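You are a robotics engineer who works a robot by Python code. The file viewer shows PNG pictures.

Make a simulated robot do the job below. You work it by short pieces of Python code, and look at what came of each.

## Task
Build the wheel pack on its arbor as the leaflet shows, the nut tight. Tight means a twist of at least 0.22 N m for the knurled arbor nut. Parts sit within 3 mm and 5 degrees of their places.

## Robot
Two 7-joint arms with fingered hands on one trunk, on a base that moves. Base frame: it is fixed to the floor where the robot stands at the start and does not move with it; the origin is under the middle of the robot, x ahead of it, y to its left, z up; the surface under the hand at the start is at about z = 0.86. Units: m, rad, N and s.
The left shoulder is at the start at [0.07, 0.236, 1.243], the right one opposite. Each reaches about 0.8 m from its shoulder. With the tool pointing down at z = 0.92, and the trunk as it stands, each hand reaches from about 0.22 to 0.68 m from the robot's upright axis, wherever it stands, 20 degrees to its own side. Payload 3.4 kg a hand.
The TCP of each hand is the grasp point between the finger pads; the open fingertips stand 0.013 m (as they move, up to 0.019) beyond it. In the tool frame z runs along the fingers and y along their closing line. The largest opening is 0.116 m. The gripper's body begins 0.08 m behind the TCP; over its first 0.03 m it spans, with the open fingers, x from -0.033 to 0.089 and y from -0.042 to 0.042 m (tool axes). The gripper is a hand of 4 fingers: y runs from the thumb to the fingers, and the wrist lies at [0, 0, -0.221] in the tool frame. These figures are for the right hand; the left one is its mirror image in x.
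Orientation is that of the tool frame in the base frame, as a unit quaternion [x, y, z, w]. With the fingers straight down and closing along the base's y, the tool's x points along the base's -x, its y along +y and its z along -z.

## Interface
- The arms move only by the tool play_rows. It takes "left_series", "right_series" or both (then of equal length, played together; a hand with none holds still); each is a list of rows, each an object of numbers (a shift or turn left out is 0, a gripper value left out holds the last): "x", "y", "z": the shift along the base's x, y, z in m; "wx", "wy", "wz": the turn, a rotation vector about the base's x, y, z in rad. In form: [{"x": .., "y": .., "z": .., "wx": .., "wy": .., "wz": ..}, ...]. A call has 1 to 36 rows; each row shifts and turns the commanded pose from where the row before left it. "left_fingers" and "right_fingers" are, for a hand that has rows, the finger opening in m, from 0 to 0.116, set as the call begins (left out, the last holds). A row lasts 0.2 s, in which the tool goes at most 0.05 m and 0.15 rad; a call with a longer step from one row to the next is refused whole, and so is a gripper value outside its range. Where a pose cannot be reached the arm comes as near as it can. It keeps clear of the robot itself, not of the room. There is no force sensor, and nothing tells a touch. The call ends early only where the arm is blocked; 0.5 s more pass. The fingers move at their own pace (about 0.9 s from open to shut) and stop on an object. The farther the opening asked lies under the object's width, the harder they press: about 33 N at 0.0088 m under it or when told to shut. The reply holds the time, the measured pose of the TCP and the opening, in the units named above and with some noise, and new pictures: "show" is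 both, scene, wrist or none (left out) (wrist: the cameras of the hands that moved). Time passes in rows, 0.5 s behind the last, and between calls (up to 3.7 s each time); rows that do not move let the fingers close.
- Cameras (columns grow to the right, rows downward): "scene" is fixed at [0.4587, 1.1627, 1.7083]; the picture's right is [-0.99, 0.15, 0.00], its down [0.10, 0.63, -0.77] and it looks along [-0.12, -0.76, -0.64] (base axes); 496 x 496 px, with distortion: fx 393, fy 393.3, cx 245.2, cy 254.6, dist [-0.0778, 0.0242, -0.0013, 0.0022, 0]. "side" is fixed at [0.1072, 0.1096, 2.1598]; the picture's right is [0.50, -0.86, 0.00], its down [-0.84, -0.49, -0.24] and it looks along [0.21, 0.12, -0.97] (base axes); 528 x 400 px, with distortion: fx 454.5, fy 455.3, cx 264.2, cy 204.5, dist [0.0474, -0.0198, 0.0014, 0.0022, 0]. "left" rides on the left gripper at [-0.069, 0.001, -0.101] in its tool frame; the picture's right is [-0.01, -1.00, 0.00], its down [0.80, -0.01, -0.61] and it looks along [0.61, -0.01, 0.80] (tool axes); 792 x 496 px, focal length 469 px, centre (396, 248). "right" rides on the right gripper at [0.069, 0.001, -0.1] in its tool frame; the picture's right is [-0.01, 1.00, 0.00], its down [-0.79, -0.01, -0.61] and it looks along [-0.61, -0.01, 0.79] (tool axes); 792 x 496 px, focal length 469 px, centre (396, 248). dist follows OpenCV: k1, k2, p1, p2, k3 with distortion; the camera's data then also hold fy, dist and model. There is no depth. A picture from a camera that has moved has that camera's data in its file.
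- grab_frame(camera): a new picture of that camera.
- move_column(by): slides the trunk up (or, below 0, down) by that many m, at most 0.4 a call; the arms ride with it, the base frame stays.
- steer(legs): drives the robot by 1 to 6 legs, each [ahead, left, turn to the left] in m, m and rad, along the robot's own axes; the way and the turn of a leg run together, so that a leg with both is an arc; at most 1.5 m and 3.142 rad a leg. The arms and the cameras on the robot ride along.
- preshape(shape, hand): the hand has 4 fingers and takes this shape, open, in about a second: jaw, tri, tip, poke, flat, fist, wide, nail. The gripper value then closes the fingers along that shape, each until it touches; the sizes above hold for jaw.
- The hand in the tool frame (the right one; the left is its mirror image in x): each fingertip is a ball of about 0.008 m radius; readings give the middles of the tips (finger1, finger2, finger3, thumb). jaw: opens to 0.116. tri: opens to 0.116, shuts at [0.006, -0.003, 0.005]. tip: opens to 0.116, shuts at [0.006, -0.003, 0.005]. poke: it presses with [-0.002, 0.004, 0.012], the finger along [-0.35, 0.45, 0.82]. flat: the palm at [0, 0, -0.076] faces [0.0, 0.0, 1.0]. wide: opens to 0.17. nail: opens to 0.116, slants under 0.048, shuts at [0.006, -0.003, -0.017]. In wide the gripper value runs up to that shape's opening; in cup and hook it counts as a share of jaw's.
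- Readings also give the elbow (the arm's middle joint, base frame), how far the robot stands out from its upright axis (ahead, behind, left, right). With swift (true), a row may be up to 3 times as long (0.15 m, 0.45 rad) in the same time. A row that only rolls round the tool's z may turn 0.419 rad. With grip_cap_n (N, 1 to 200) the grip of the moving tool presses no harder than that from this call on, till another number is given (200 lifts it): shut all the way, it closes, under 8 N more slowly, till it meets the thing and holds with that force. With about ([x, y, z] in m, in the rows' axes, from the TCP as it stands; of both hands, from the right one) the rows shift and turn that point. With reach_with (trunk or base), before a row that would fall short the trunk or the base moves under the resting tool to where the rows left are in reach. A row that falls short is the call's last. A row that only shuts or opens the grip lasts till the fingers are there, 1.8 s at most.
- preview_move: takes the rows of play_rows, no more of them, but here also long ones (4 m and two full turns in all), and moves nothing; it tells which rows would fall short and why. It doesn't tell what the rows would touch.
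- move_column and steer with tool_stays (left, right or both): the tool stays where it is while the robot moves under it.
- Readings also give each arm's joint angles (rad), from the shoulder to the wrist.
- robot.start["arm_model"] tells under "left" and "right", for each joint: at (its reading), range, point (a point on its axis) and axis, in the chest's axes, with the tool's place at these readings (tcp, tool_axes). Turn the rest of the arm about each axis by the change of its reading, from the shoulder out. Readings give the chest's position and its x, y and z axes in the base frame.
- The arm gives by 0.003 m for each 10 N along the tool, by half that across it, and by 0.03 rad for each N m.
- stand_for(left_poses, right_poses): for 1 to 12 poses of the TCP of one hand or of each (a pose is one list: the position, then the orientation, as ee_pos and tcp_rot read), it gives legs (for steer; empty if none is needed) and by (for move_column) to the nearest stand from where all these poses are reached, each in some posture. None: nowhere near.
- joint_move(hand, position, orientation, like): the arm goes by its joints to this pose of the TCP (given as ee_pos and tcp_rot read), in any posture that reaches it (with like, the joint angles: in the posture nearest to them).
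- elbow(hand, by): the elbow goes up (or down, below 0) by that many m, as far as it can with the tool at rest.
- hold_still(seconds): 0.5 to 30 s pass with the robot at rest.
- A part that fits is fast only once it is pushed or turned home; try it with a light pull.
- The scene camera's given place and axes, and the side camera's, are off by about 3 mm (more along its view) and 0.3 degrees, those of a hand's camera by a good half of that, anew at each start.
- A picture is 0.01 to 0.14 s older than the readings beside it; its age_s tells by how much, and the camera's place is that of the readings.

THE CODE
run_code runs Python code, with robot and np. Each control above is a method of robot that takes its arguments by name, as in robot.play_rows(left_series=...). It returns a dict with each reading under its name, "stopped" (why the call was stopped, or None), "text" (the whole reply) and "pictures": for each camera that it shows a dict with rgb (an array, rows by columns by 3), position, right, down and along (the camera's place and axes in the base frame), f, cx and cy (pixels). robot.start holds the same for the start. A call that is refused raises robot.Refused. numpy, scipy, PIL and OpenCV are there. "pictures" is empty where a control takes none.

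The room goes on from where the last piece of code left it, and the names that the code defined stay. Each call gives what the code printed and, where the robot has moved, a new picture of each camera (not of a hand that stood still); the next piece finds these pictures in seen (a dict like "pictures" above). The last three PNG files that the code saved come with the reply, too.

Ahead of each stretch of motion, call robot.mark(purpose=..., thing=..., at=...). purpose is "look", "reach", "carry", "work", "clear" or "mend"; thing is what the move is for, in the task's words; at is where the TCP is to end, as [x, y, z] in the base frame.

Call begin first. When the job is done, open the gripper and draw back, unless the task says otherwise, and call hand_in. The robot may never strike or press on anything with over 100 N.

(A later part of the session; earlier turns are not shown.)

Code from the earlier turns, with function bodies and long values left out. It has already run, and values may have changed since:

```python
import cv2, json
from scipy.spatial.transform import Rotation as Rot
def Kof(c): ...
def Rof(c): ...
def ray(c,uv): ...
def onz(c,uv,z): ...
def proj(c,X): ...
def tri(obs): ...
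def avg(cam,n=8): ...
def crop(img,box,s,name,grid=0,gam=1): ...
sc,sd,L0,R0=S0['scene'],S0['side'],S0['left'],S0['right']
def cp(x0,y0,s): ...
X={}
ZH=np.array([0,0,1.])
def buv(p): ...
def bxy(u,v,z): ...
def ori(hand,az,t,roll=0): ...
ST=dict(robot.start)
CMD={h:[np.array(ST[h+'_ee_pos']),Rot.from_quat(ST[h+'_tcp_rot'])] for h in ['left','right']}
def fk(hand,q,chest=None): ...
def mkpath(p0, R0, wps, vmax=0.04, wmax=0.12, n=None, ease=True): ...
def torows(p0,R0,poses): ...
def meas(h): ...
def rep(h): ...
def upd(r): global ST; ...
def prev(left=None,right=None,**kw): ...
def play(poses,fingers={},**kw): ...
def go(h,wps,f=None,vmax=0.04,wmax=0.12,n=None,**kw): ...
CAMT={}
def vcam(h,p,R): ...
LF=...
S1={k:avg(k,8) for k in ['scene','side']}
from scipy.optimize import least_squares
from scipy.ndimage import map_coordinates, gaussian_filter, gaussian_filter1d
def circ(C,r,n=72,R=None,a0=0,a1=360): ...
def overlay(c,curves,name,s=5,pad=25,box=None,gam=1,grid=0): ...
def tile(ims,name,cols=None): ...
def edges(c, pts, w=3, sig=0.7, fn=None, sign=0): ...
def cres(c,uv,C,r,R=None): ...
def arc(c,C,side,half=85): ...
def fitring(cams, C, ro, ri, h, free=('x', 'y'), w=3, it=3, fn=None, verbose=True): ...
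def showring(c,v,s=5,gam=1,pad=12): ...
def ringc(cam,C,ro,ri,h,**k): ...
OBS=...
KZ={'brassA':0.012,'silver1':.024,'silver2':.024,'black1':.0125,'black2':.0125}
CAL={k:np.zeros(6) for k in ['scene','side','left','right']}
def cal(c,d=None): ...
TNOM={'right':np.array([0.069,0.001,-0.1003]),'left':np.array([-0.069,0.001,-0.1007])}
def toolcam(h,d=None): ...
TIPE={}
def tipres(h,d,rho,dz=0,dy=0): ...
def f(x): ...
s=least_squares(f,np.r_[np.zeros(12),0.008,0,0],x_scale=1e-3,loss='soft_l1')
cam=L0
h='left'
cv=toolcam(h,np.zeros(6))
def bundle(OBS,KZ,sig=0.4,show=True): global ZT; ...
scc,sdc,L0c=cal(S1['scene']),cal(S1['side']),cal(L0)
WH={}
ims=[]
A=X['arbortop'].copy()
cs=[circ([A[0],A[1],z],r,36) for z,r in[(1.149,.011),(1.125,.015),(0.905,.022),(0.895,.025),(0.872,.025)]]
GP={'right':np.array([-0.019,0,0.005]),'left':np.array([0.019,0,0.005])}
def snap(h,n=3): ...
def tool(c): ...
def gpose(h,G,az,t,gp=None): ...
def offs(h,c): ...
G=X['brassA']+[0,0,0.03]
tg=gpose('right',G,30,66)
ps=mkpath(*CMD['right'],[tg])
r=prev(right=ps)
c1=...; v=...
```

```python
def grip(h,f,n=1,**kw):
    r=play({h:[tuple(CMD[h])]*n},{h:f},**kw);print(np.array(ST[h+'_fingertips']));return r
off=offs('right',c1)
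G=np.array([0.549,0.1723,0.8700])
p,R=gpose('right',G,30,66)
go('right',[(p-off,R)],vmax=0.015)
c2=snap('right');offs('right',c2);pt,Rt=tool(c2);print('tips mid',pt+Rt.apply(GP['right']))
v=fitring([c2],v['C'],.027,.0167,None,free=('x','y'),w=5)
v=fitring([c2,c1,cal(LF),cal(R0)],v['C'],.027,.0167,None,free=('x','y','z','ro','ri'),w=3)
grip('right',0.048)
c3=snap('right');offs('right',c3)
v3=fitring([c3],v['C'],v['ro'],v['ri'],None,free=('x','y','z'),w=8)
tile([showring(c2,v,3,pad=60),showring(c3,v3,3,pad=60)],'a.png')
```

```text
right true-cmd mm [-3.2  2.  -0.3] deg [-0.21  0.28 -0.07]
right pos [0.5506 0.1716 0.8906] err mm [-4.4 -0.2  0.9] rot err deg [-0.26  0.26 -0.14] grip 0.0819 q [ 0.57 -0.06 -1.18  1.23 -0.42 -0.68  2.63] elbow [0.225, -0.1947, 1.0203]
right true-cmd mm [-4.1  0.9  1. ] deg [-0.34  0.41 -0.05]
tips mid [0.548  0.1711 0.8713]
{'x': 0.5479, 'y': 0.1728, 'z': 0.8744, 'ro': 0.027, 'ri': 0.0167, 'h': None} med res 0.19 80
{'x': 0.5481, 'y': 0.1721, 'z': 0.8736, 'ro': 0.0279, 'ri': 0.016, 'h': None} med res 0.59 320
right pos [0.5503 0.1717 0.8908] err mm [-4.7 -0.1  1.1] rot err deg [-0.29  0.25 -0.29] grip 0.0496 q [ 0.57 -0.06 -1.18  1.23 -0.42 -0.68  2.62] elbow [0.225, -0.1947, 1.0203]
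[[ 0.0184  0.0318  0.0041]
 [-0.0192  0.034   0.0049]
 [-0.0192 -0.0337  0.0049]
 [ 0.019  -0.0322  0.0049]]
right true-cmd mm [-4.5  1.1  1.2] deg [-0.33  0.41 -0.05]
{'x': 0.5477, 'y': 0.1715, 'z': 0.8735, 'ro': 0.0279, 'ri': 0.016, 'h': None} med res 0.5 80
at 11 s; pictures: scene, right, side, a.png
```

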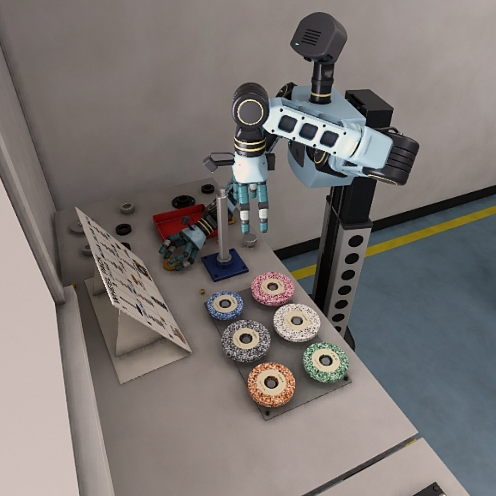

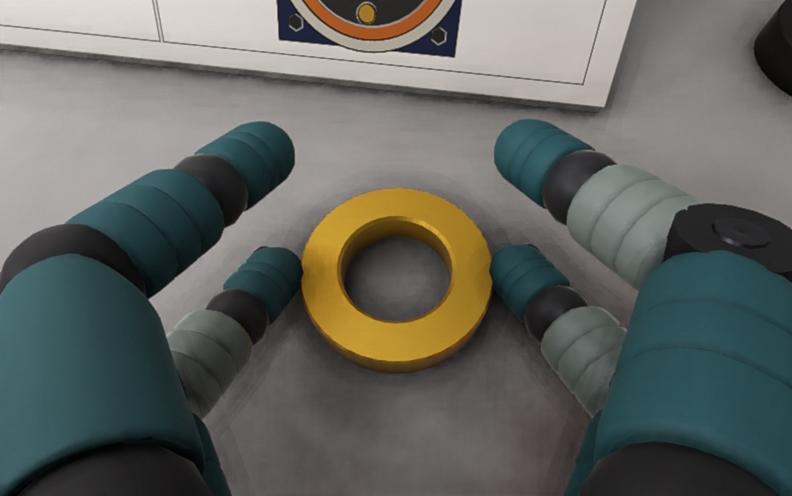

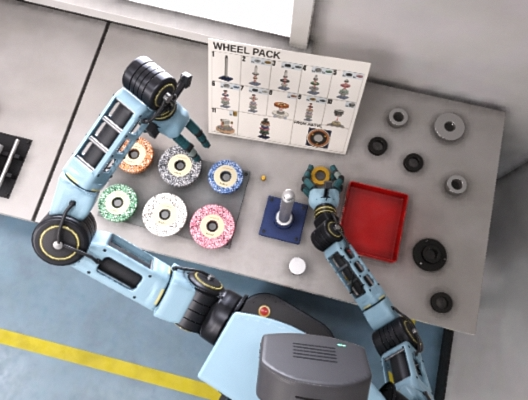

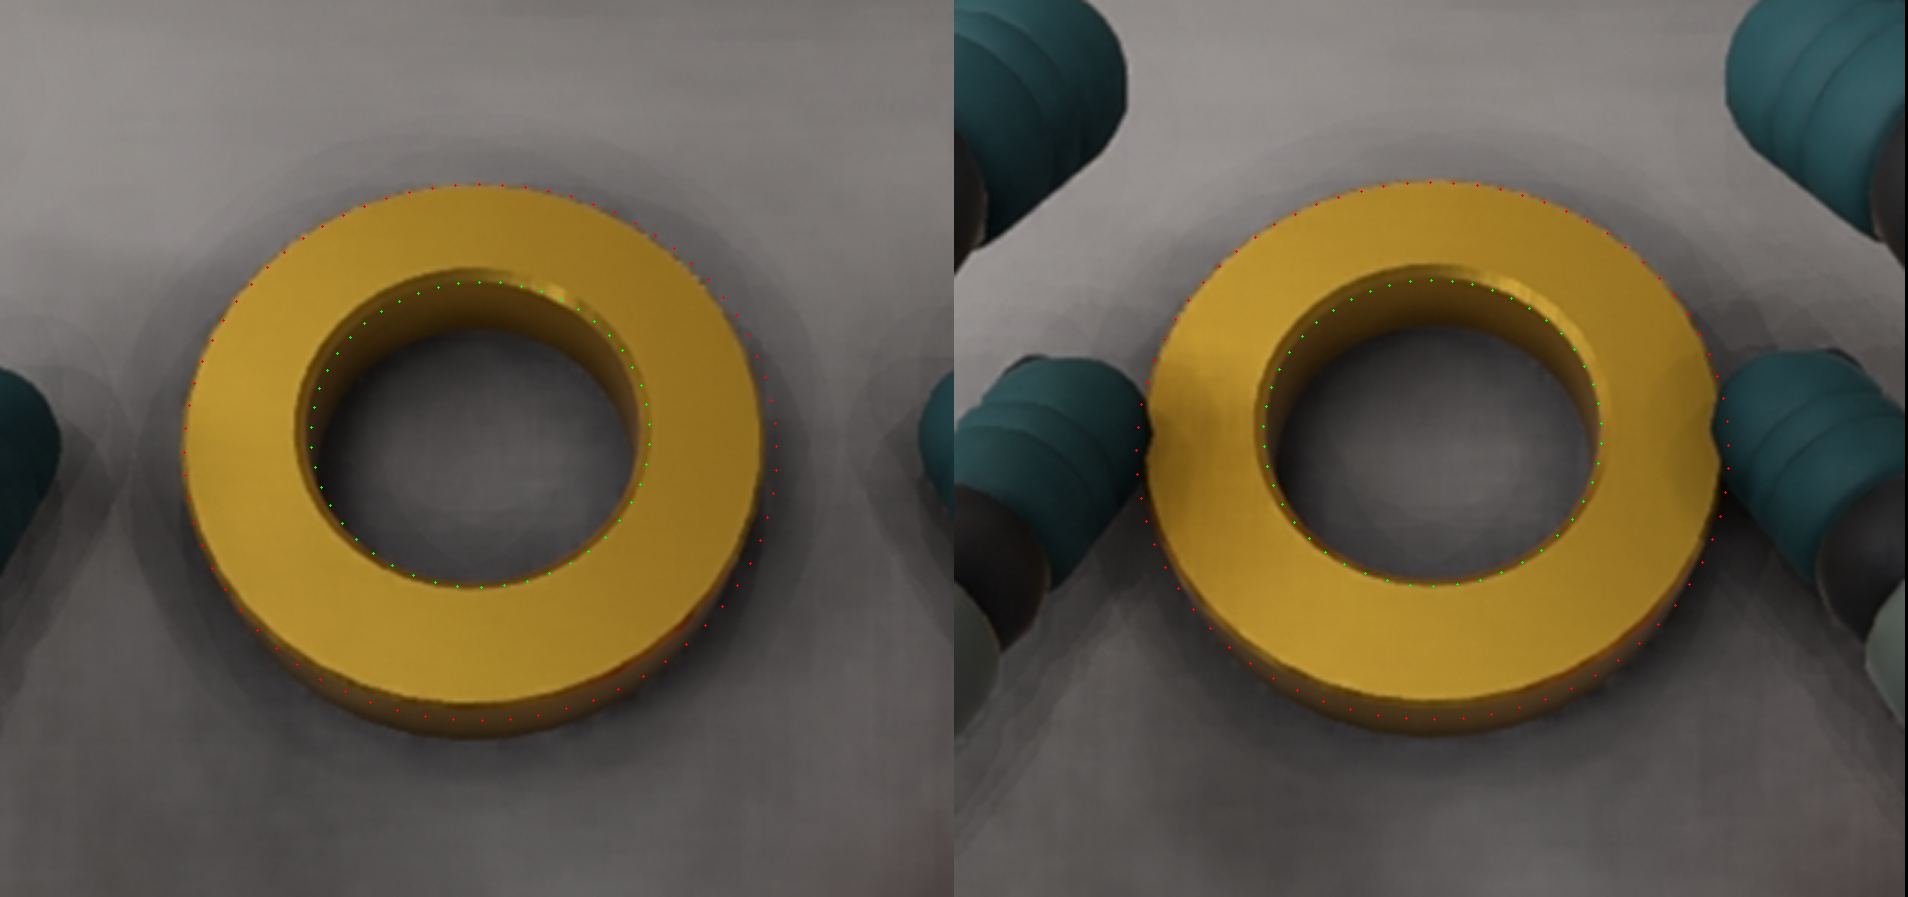

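```python
def fitface(cams,C,rads,free=('x','y'),w=3,it=4,nrm=(0,0),fn=None,arcs=None,dz=None,verbose=True,signs=None,sig=0.7):
    # coaxial circles of radii rads at depths dz below C; a,b = tilt about base x,y
    v=dict(x=C[0],y=C[1],z=C[2],a=nrm[0],b=nrm[1]);n=len(rads);dz=dz or [0]*n;arcs=arcs or [None]*n;signs=signs or [0]*n
    for i,r in enumerate(rads):v['r%d'%i]=r;v['d%d'%i]=dz[i]
    def parts(v,c):
        Ct=np.array([v['x'],v['y'],v['z']]);R=Rot.from_rotvec([v['a'],v['b'],0])
        return [(Ct-R.apply(ZH)*v['d%d'%i],v['r%d'%i],R,(0,360) if arcs[i] is None else (arc(c,Ct,*arcs[i]) if isinstance(arcs[i][0],str) else arcs[i])) for i in range(n)]
    for i in range(it):
        E=[[edges(c,circ(Cc,r,60,R,*a),max(w*0.6**i,min(w,1.75)),fn=fn,sign=sg,sig=sig)[0] for (Cc,r,R,a),sg in zip(parts(v,c),signs)] for c in cams]
        def f(x):
            vv=dict(v);vv.update(zip(free,x))
            return np.concatenate([cres(c,e,Cc,r,R) for c,Ec in zip(cams,E) for e,(Cc,r,R,a) in zip(Ec,parts(vv,c)) if len(e)])
        s=least_squares(f,[v[k] for k in free],loss='cauchy',f_scale=0.5,x_scale=1e-3);v.update(zip(free,s.x))
    v['C']=np.array([v['x'],v['y'],v['z']]);v['res']=float(np.median(np.abs(s.fun)))
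    v['curves']=lambda c:[circ(Cc,r,60,R,*a) for Cc,r,R,a in parts(v,c)]
    if verbose:print(v['C'],'tilt deg',np.round(np.degrees([v['a'],v['b']]),1),{k:round(float(v[k]),4) for k in free if k[0] in 'rd'},'res',round(v['res'],2),len(s.fun))
    return v
def showface(c,v,s=3,gam=1,pad=30):return overlay(c,v['curves'](c),None,s,pad=pad,gam=gam)
v=fitface([c2,c1,cal(LF),cal(R0)],[0.548,0.1725,0.874],[.0268,.0168],free=('x','y','z','r0','r1'),w=5)
v3=fitface([c3],v['C'],[v['r0'],v['r1']],free=('x','y','z','a','b'),w=5)
robot.mark(purpose='carry',thing='brass ring',at=gpose('right',[A[0],A[1],0.91],80,66)[0].tolist())
go('right',[(CMD['right'][0]+[0,0,0.06],None)],vmax=0.025)
c4=snap('right');offs('right',c4)
v4=fitface([c4],v3['C']+c4['position']-c3['position'],[v['r0'],v['r1']],free=('x','y','z','a','b'),w=8)
tile([showface(c3,v3),showface(c4,v4)],'a.png')
```

```text
[0.5483 0.1724 0.8744] tilt deg [0. 0.] {'r0': 0.0271, 'r1': 0.0164} res 0.59 479
[0.5478 0.1721 0.8742] tilt deg [-0.8 -1.2] {} res 0.64 120
right pos [0.5515 0.1705 0.9499] err mm [-3.5 -1.3  0.2] rot err deg [-0.26  0.26 -0.14] grip 0.0482 q [ 0.63 -0.02 -1.16  1.42 -0.27 -0.83  2.5 ] elbow [0.2392, -0.2037, 1.029]
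right true-cmd mm [-4.1 -0.8 -0.1] deg [-0.27  0.39 -0.11]
[0.5497 0.1707 0.9299] tilt deg [ 5.2 -7.3] {} res 0.72 118
at 13 s; pictures: scene, right, side, a.png
```

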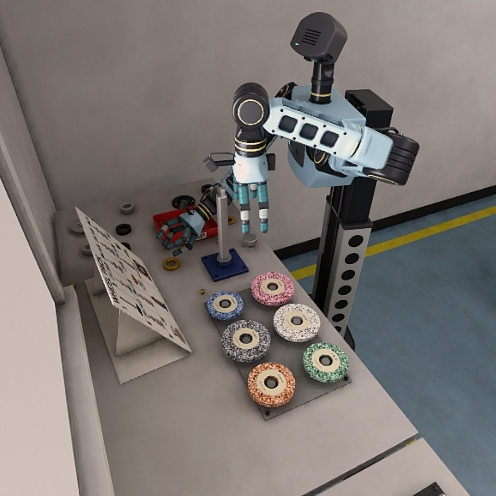

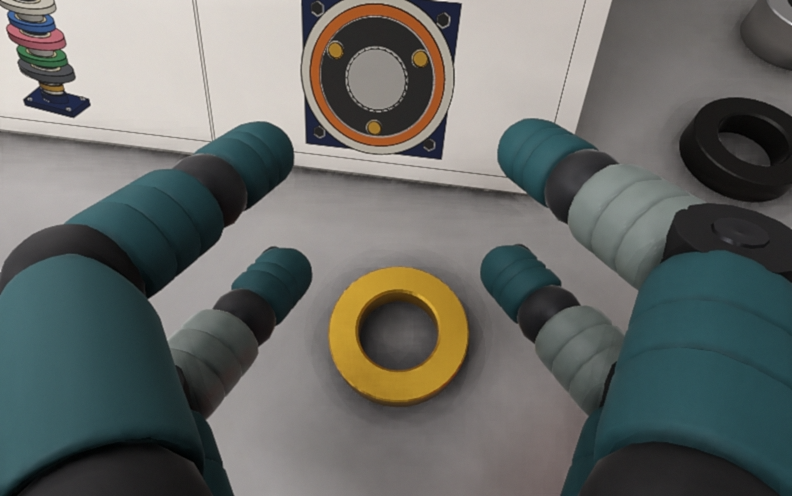

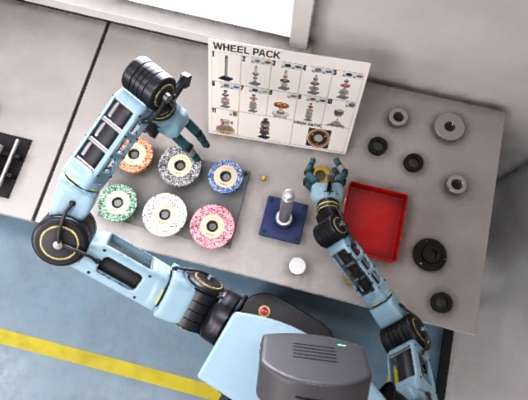

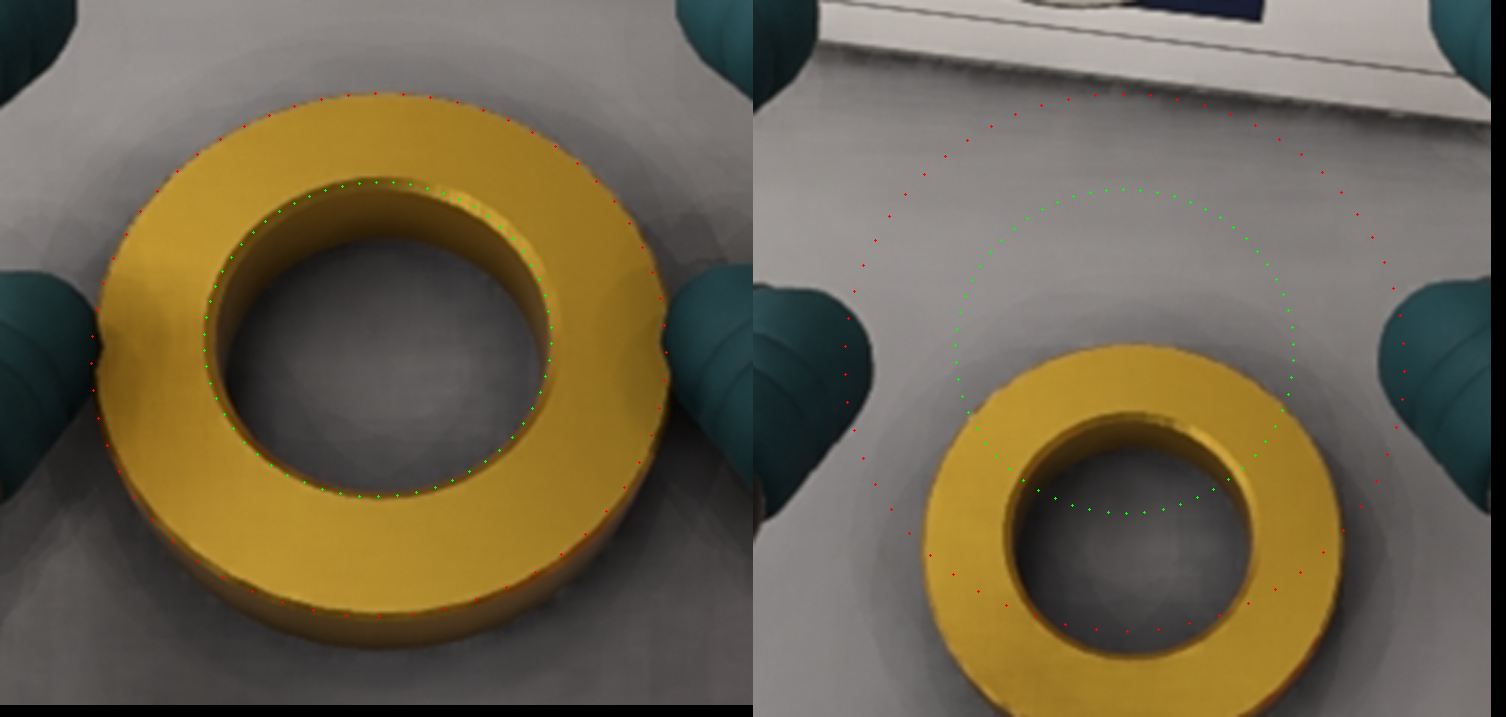

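```python
top=lambda im: im[...,0]+im[...,1]
for cc in [c1,c2,c3,c4]:
    vv=fitface([cc],[0.548,0.1725,0.8744],[.0271,.0168],free=('x','y','z','r1'),w=5,arcs=[None,('far',80)])
# thickness from the lower rim, seen from c2
vv=fitface([c2],[0.548,0.1725,0.8744],[.0271,.028,.016],dz=[0,.0115,.0115],free=('x','y','z','d1','d2'),w=3,arcs=[None,('near',50),('far',50)])
tile([showface(c2,vv,4),crop(c3,(215,225,345,345),6,None,gam=0.6),crop(c3,(450,225,580,345),6,None,gam=0.6)],'a.png')
for cc in [c1,c2,c3,c4]:
    pt,Rt=tool(cc);print(pt+Rt.apply(GP['right']))
```

```text
[0.5493 0.1723 0.8738] tilt deg [0. 0.] {'r1': 0.0169} res 0.24 120
[0.5483 0.1731 0.8737] tilt deg [0. 0.] {'r1': 0.0169} res 0.02 120
[0.5484 0.1718 0.874 ] tilt deg [0. 0.] {'r1': 0.017} res 0.21 120
[0.5494 0.17   0.8758] tilt deg [0. 0.] {'r1': 0.0169} res 0.21 120
[0.5484 0.1731 0.8736] tilt deg [0. 0.] {'d1': 0.0096, 'd2': 0.0108} res 0.23 180
[0.5456 0.1736 0.9024]
[0.548  0.1711 0.8713]
[0.5475 0.1712 0.8715]
[0.5479 0.1694 0.9302]
at 13 s; pictures: none, as the robot has not moved
```

```python
off=offs('right',c4)
G=np.array([0.5491,0.1705,0.8678])
p,R=gpose('right',G,30,66)
robot.mark(purpose='mend',thing='brass ring',at=p.tolist())
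go('right',[(p-off+[0,0,0.025],R),(p-off,R)],f=0.072,vmax=0.012)
c2=snap('right');offs('right',c2);pt,Rt=tool(c2);print('tips mid',pt+Rt.apply(GP['right']));print(np.array(ST['right_fingertips']))
vv=fitface([c2],[0.549,0.1705,0.874],[.0271,.0169],free=('x','y','z'),w=7,arcs=[None,('far',80)])
grip('right',0.036)
c3=snap('right');offs('right',c3)
v3=fitface([c3],vv['C'],[.0271,.0169],free=('x','y','z'),w=7,arcs=[None,('far',80)])
tile([showface(c2,vv,3,pad=50),showface(c3,v3,3,pad=50)],'a.png')
```

```text
right true-cmd mm [-4.1 -0.8 -0.1] deg [-0.27  0.39 -0.11]
right pos [0.553  0.1718 0.887 ] err mm [-3.  -1.1 -0.3] rot err deg [-0.29  0.25 -0.29] grip 0.071 q [ 0.56 -0.07 -1.17  1.21 -0.44 -0.66  2.63] elbow [0.222, -0.1905, 1.0199]
right true-cmd mm [-3.7  0.4 -0.2] deg [-0.18  0.3  -0.06]
tips mid [0.5494 0.1716 0.8677]
[[ 0.0193  0.0435  0.0052]
 [-0.0195  0.0437  0.0051]
 [-0.019  -0.044   0.0041]
 [ 0.0191 -0.0447  0.0054]]
[0.5496 0.1712 0.8745] tilt deg [0. 0.] {} res 0.07 120
right pos [0.5526 0.1723 0.8864] err mm [-3.4 -0.6 -0.9] rot err deg [-0.2   0.28 -0.23] grip 0.0402 q [ 0.56 -0.07 -1.17  1.22 -0.44 -0.66  2.63] elbow [0.222, -0.1905, 1.0199]
[[ 0.0193  0.0259  0.0045]
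 [-0.019   0.0341  0.0064]
 [-0.0192 -0.033   0.0061]
 [ 0.0189 -0.0262  0.0048]]
right true-cmd mm [-4.  -1.  -0.3] deg [-0.18  0.33 -0.15]
[0.5509 0.171  0.8739] tilt deg [0. 0.] {} res 0.02 120
at 17 s; pictures: scene, right, side, a.png
```

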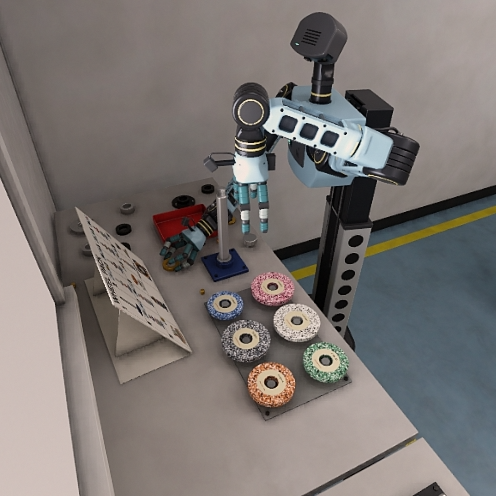

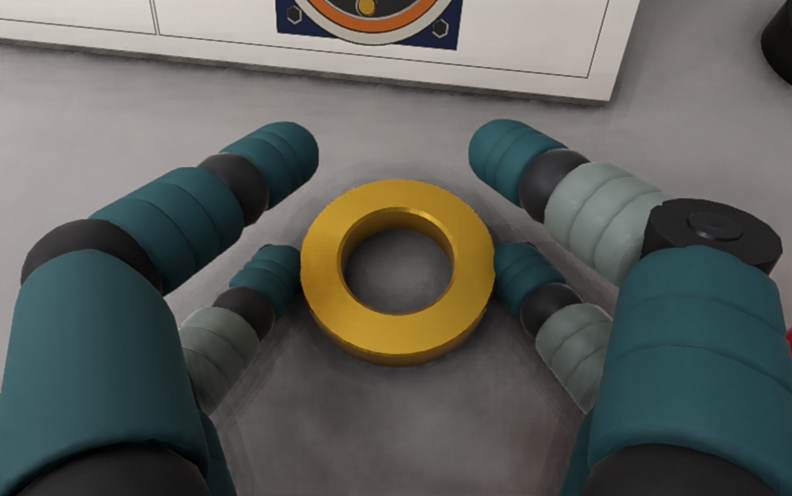

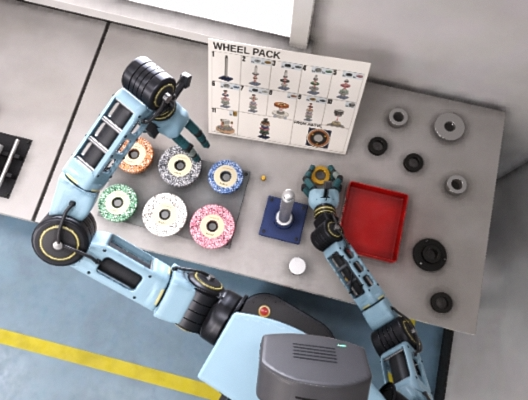

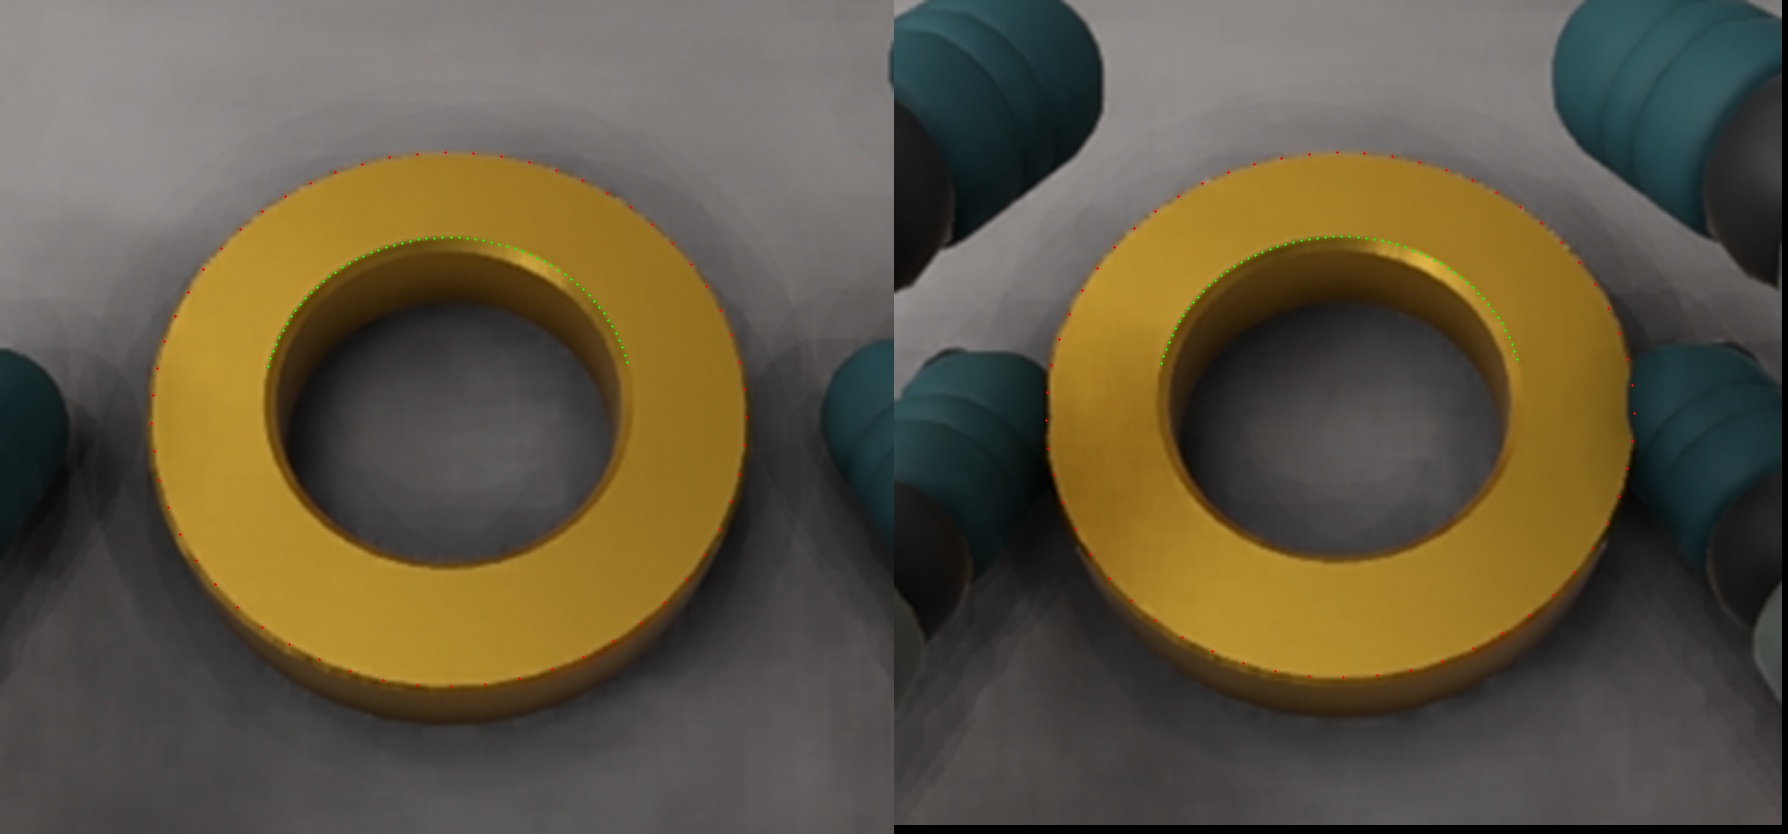

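```python
robot.mark(purpose='carry',thing='brass ring',at=gpose('right',[A[0],A[1],0.91],80,66)[0].tolist())
go('right',[(CMD['right'][0]+[0,0,0.04],None)],vmax=0.012)
c4=snap('right');offs('right',c4);print(np.array(ST['right_fingertips']))
v4=fitface([c4],v3['C']+c4['position']-c3['position'],[.0271,.0169],free=('x','y','z','a','b'),w=8,arcs=[None,('far',80)])
pt,Rt=tool(c4);print('tips mid',pt+Rt.apply(GP['right']))
tile([showface(c4,v4,3,pad=50)],'a.png')
```

```text
right pos [0.5542 0.1725 0.9264] err mm [-1.8 -0.4 -0.9] rot err deg [-0.2   0.28 -0.23] grip 0.04 q [ 0.59 -0.04 -1.15  1.34 -0.32 -0.76  2.52] elbow [0.2318, -0.1995, 1.0252]
right true-cmd mm [-4.2 -0.4 -0.1] deg [-0.3   0.31 -0.08]
[[ 0.0193  0.0263  0.0052]
 [-0.0191  0.0318  0.0063]
 [-0.0192 -0.033   0.0061]
 [ 0.0189 -0.0262  0.0048]]
[0.5506 0.1718 0.9141] tilt deg [-0.8  1. ] {} res 0.19 120
tips mid [0.549  0.1708 0.9078]
at 18 s; pictures: scene, right, side, a.png
```

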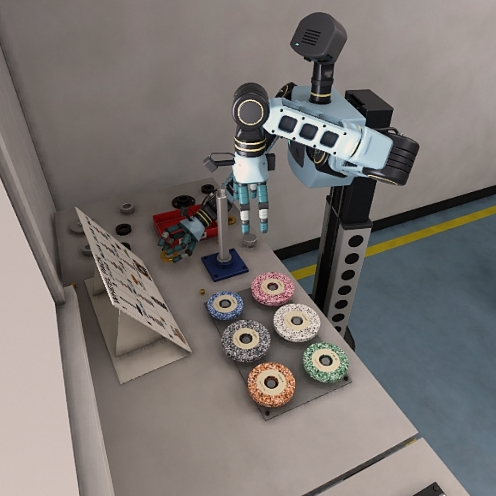

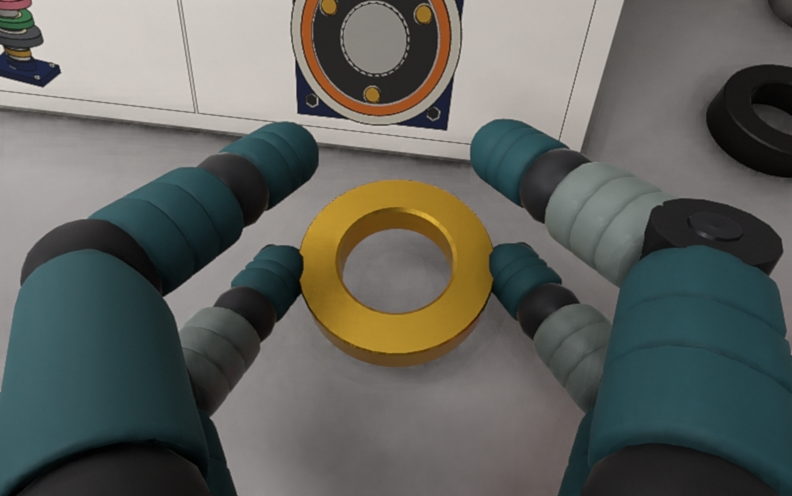

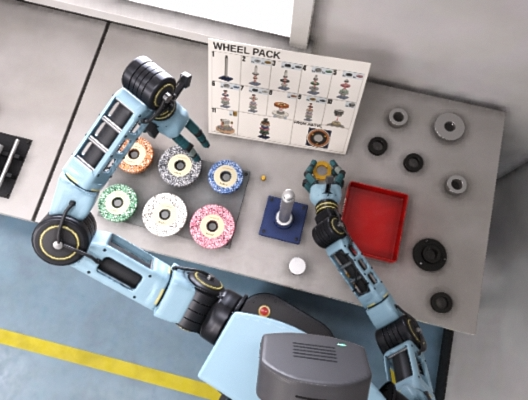

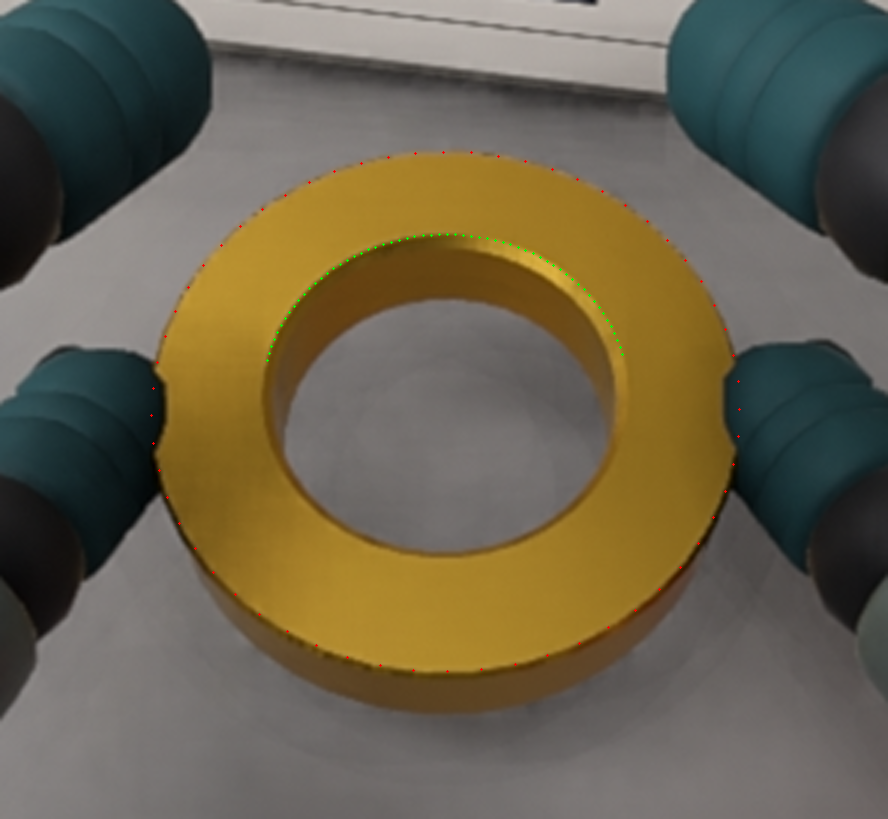

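```python
c5=snap('right')
v5=fitface([c5],v4['C'],[.0271,.0169],free=('x','y','z','a','b'),w=4,arcs=[None,('far',80)])
print(np.abs(c5['rgb'].astype(float)-c4['rgb'])[170:380,280:520].mean(), c5['position']-c4['position'])
def intool(c,Xw):
    p,R=tool(c);return R.inv().apply(Xw-p)
print(intool(c3,v3['C']),intool(c4,v4['C']),intool(c5,v5['C']))
A=np.array([0.379,0.199,1.149])
for az in [60,75,90]:
    prev(right=[gpose('right',[0.5,0.175,1.1],40,66),gpose('right',[A[0],A[1],1.19],az,66),gpose('right',[A[0],A[1],1.1],az,66),gpose('right',[A[0],A[1],1.0],az,66),gpose('right',[A[0],A[1],0.906],az,66)])
```

```text
[0.5506 0.1718 0.914 ] tilt deg [-0.7  0.8] {} res 0.12 120
0.9215873015873016 [0. 0. 0.]
[-0.0126  0.0002  0.0041] [-0.0125 -0.0001  0.0041] [-0.0126 -0.0001  0.0042]
every row is in reach
right fingertips at the last pose, as now bent (base frame): [[0.407, 0.199, 0.941], [0.405, 0.184, 0.906], [0.349, 0.216, 0.906], [0.361, 0.225, 0.941]]
every row is in reach
right fingertips at the last pose, as now bent (base frame): [[0.406, 0.207, 0.941], [0.408, 0.191, 0.906], [0.345, 0.209, 0.906], [0.355, 0.22, 0.941]]
every row is in reach
right fingertips at the last pose, as now bent (base frame): [[0.403, 0.214, 0.941], [0.409, 0.2, 0.906], [0.344, 0.2, 0.906], [0.351, 0.214, 0.941]]
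at 18 s; pictures: scene, side
```

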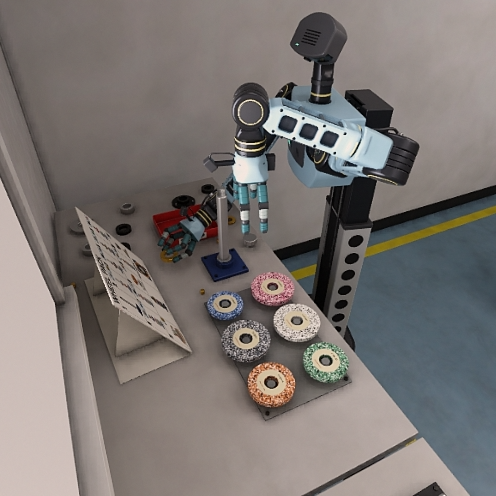

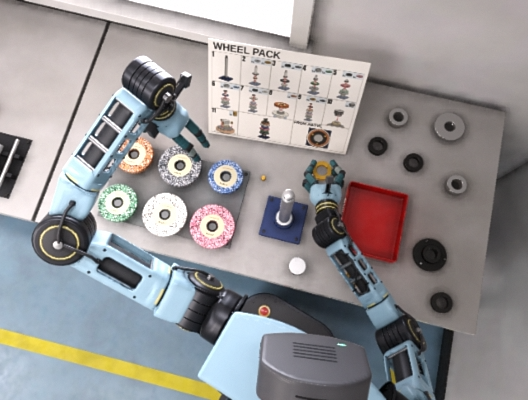

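```python
def dirv(az): return np.array([np.cos(np.radians(az)),np.sin(np.radians(az)),0])
def spline(h,wps,vmax=0.04,wmax=0.12,rnd=1.2):
    # rounded polyline: dense sampling, smoothing of corners, eased resampling
    p0,R0=CMD[h];k=8
    ps=[(p0,R0)]+mkpath(p0,R0,wps,vmax/k,wmax/k,ease=False)
    Pp=np.array([p for p,R in ps]);Q=np.array([R.as_quat() for p,R in ps])
    for i in range(1,len(Q)):
        if Q[i]@Q[i-1]<0:Q[i]*=-1
    D=np.c_[Pp,Q];m=min(int(4*rnd*k),len(D)-1)
    if rnd>0 and len(wps)>1:
        E=np.vstack([2*D[0]-D[m:0:-1],D,2*D[-1]-D[-2:-m-2:-1]]);D2=gaussian_filter1d(E,rnd*k/2,axis=0,mode='nearest')[m:len(E)-m];D2[0]=D[0];D2[-1]=D[-1];D=D2
    tot=(len(D)-1)/k;n=int(np.ceil(tot+1.35))
    w=np.ones(n)
    if n>=4:w[0]=.5;w[-1]=.35;w[-2]=.8
    elif n>=2:w[-1]=.6
    s=np.cumsum(w)/w.sum()*(len(D)-1)
    O=np.stack([np.interp(s,np.arange(len(D)),D[:,j]) for j in range(7)],1)
    return [(o[:3],Rot.from_quat(o[3:])) for o in O]
def flow(h,wps,f=None,vmax=0.04,wmax=0.12,rnd=1.2,check=True,**kw):
    ps=spline(h,wps,vmax,wmax,rnd)
    if check:
        a={h+'_series':torows(*CMD[h],ps if len(ps)<=36 else ps[1::2]+[ps[-1]])};t=robot.preview_move(**a)['text']
        if 'fall short' in t: print(t);raise RuntimeError('short')
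    return play({h:ps},{h:f},**kw)
G2=A+0.045*dirv(65)+0.015*dirv(-25);G2[2]=1.19
flow('right',[gpose('right',[0.53,0.185,1.14],42,66),gpose('right',[0.48,0.21,1.19],52,66),gpose('right',G2,65,66)],vmax=0.035)
c6=snap('right');offs('right',c6);print(np.array(ST['right_fingertips']))
def held(c,Ct,rads,**k):
    p,R=tool(c);v=fitface([c],p+R.apply(Ct),rads,**k);v['T']=intool(c,v['C']);print('in tool',v['T']);return v
v6=held(c6,intool(c5,v5['C']),[.0271,.0169],free=('x','y','z','a','b'),w=6,arcs=[None,('far',80)])
cs=[circ([A[0],A[1],z],r,36) for z,r in[(1.149,.011),(1.125,.0155),(0.90,.023)]]
tile([overlay(c6,cs,None,6,pad=25)],'a.png')
```

```text
right pos [0.4113 0.2358 1.2075] err mm [-1.6 -0.5 -1.9] rot err deg [-0.15 -0.05 -0.38] grip 0.04 q [ 1.   -0.09 -0.97  1.88  0.62 -1.22  1.95] elbow [0.3078, -0.1897, 1.1109]
right true-cmd mm [-3.1  0.4 -1.7] deg [-0.06  0.02 -0.26]
[[ 0.0193  0.0263  0.0052]
 [-0.0185  0.0318  0.0051]
 [-0.0192 -0.033   0.0061]
 [ 0.0189 -0.0262  0.0048]]
[0.4093 0.2361 1.1945] tilt deg [-1.   0.5] {} res 0.17 120
in tool [-0.0124 -0.0003  0.0047]
at 22 s; pictures: scene, right, side, a.png
```

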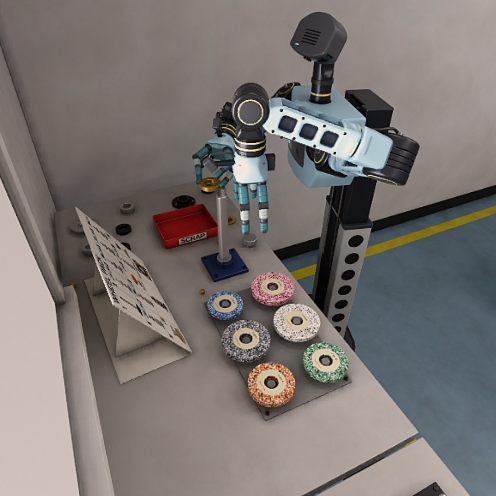

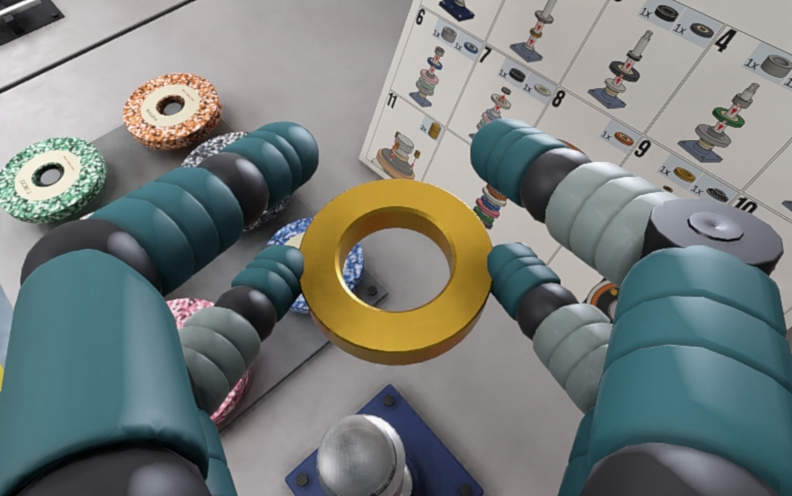

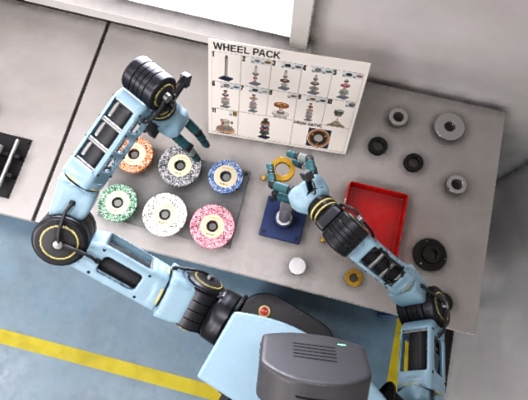

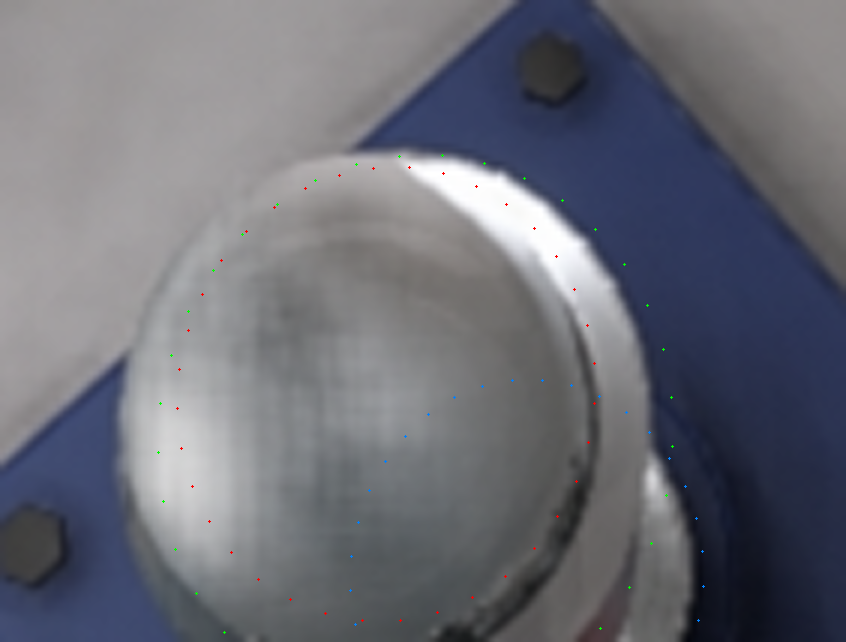

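```python
print(c6['position'])
va=fitface([c6],[0.3775,0.1995,1.146],[.0123,.0155],dz=[0,.022],free=('x','y','r0','r1'),w=4,arcs=[(-100,200),(-50,60)])
S2={k:snap(k,6) for k in ['scene','side']}
tile([crop(c6,(280,375,500,496),5,None,grid=10),showface(c6,va,6,pad=15)],'a.png',1)
cs=[circ([va['x'],va['y'],z],r,36) for z,r in[(1.146,va['r0']),(1.124,va['r1'])]]
cs2=v6['curves'](c6)
tile([overlay(S2['scene'],cs+cs2,None,16,pad=8),crop(S2['scene'],(196,170,236,205),16,None)],'b.png')
```

```text
[0.384  0.1807 1.3101]
[0.3772 0.1996 1.146 ] tilt deg [0. 0.] {'r0': 0.0124, 'r1': 0.016} res 0.25 120
at 22 s; pictures: a.png, b.png
```

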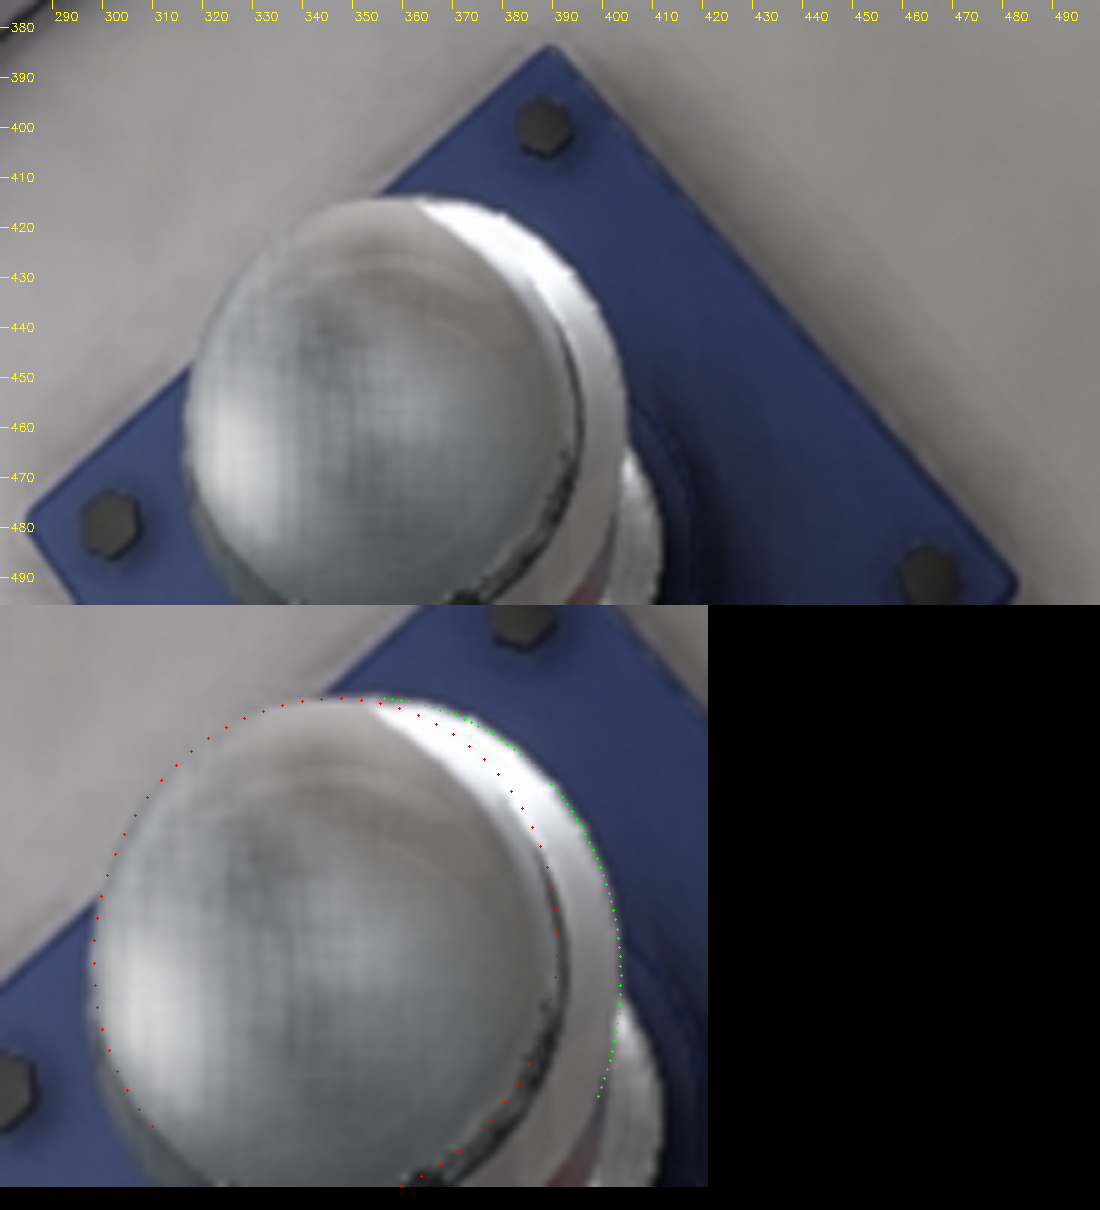

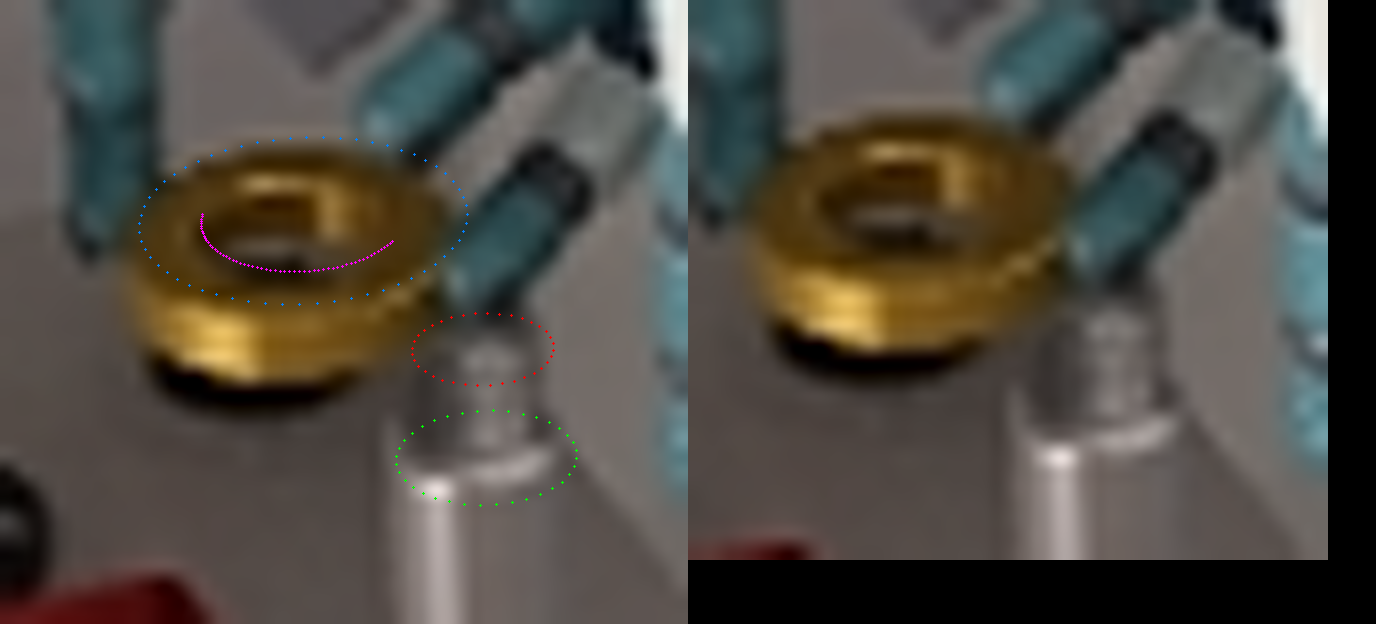

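```python
A=np.array([0.3773,0.1993,1.149])
Tr=v6['T'];off=offs('right',c6)
def rp(h,xy,z,az,t,Tr,off): 
    p,R=gpose(h,[xy[0],xy[1],z],az,t,Tr);return (p-off,R)
flow('right',[rp('right',A,1.178,65,66,Tr,off),rp('right',A,1.146,65,66,Tr,off)],vmax=0.015,rnd=0.6)
c7=snap('right');offs('right',c7)
v7=held(c7,Tr,[.0271,.0169],free=('x','y','z','a','b'),w=4,arcs=[None,('far',80)])
cs=[circ([A[0],A[1],z],r,60) for z,r in[(1.146,.0123),(1.124,.0157),(1.0,.0157),(0.90,.023)]]
tile([overlay(c7,cs+v7['curves'](c7),None,4,box=(280,160,520,440)),crop(c7,(280,160,520,440),4,None,grid=20)],'a.png')
```

```text
right true-cmd mm [-3.1  0.4 -1.7] deg [-0.06  0.02 -0.26]
right pos [0.3783 0.1983 1.1611] err mm [-2.7 -1.2  0.2] rot err deg [-0.15 -0.05 -0.38] grip 0.04 q [ 0.85  0.08 -1.04  2.12  0.53 -1.2   2.  ] elbow [0.2842, -0.2333, 1.0734]
right true-cmd mm [-2.8  0.4  0.2] deg [-0.16 -0.05 -0.14]
[0.3777 0.1993 1.1478] tilt deg [-1.   0.6] {} res 0.21 120
in tool [-0.0125 -0.0003  0.0048]
at 24 s; pictures: scene, right, side, a.png
```

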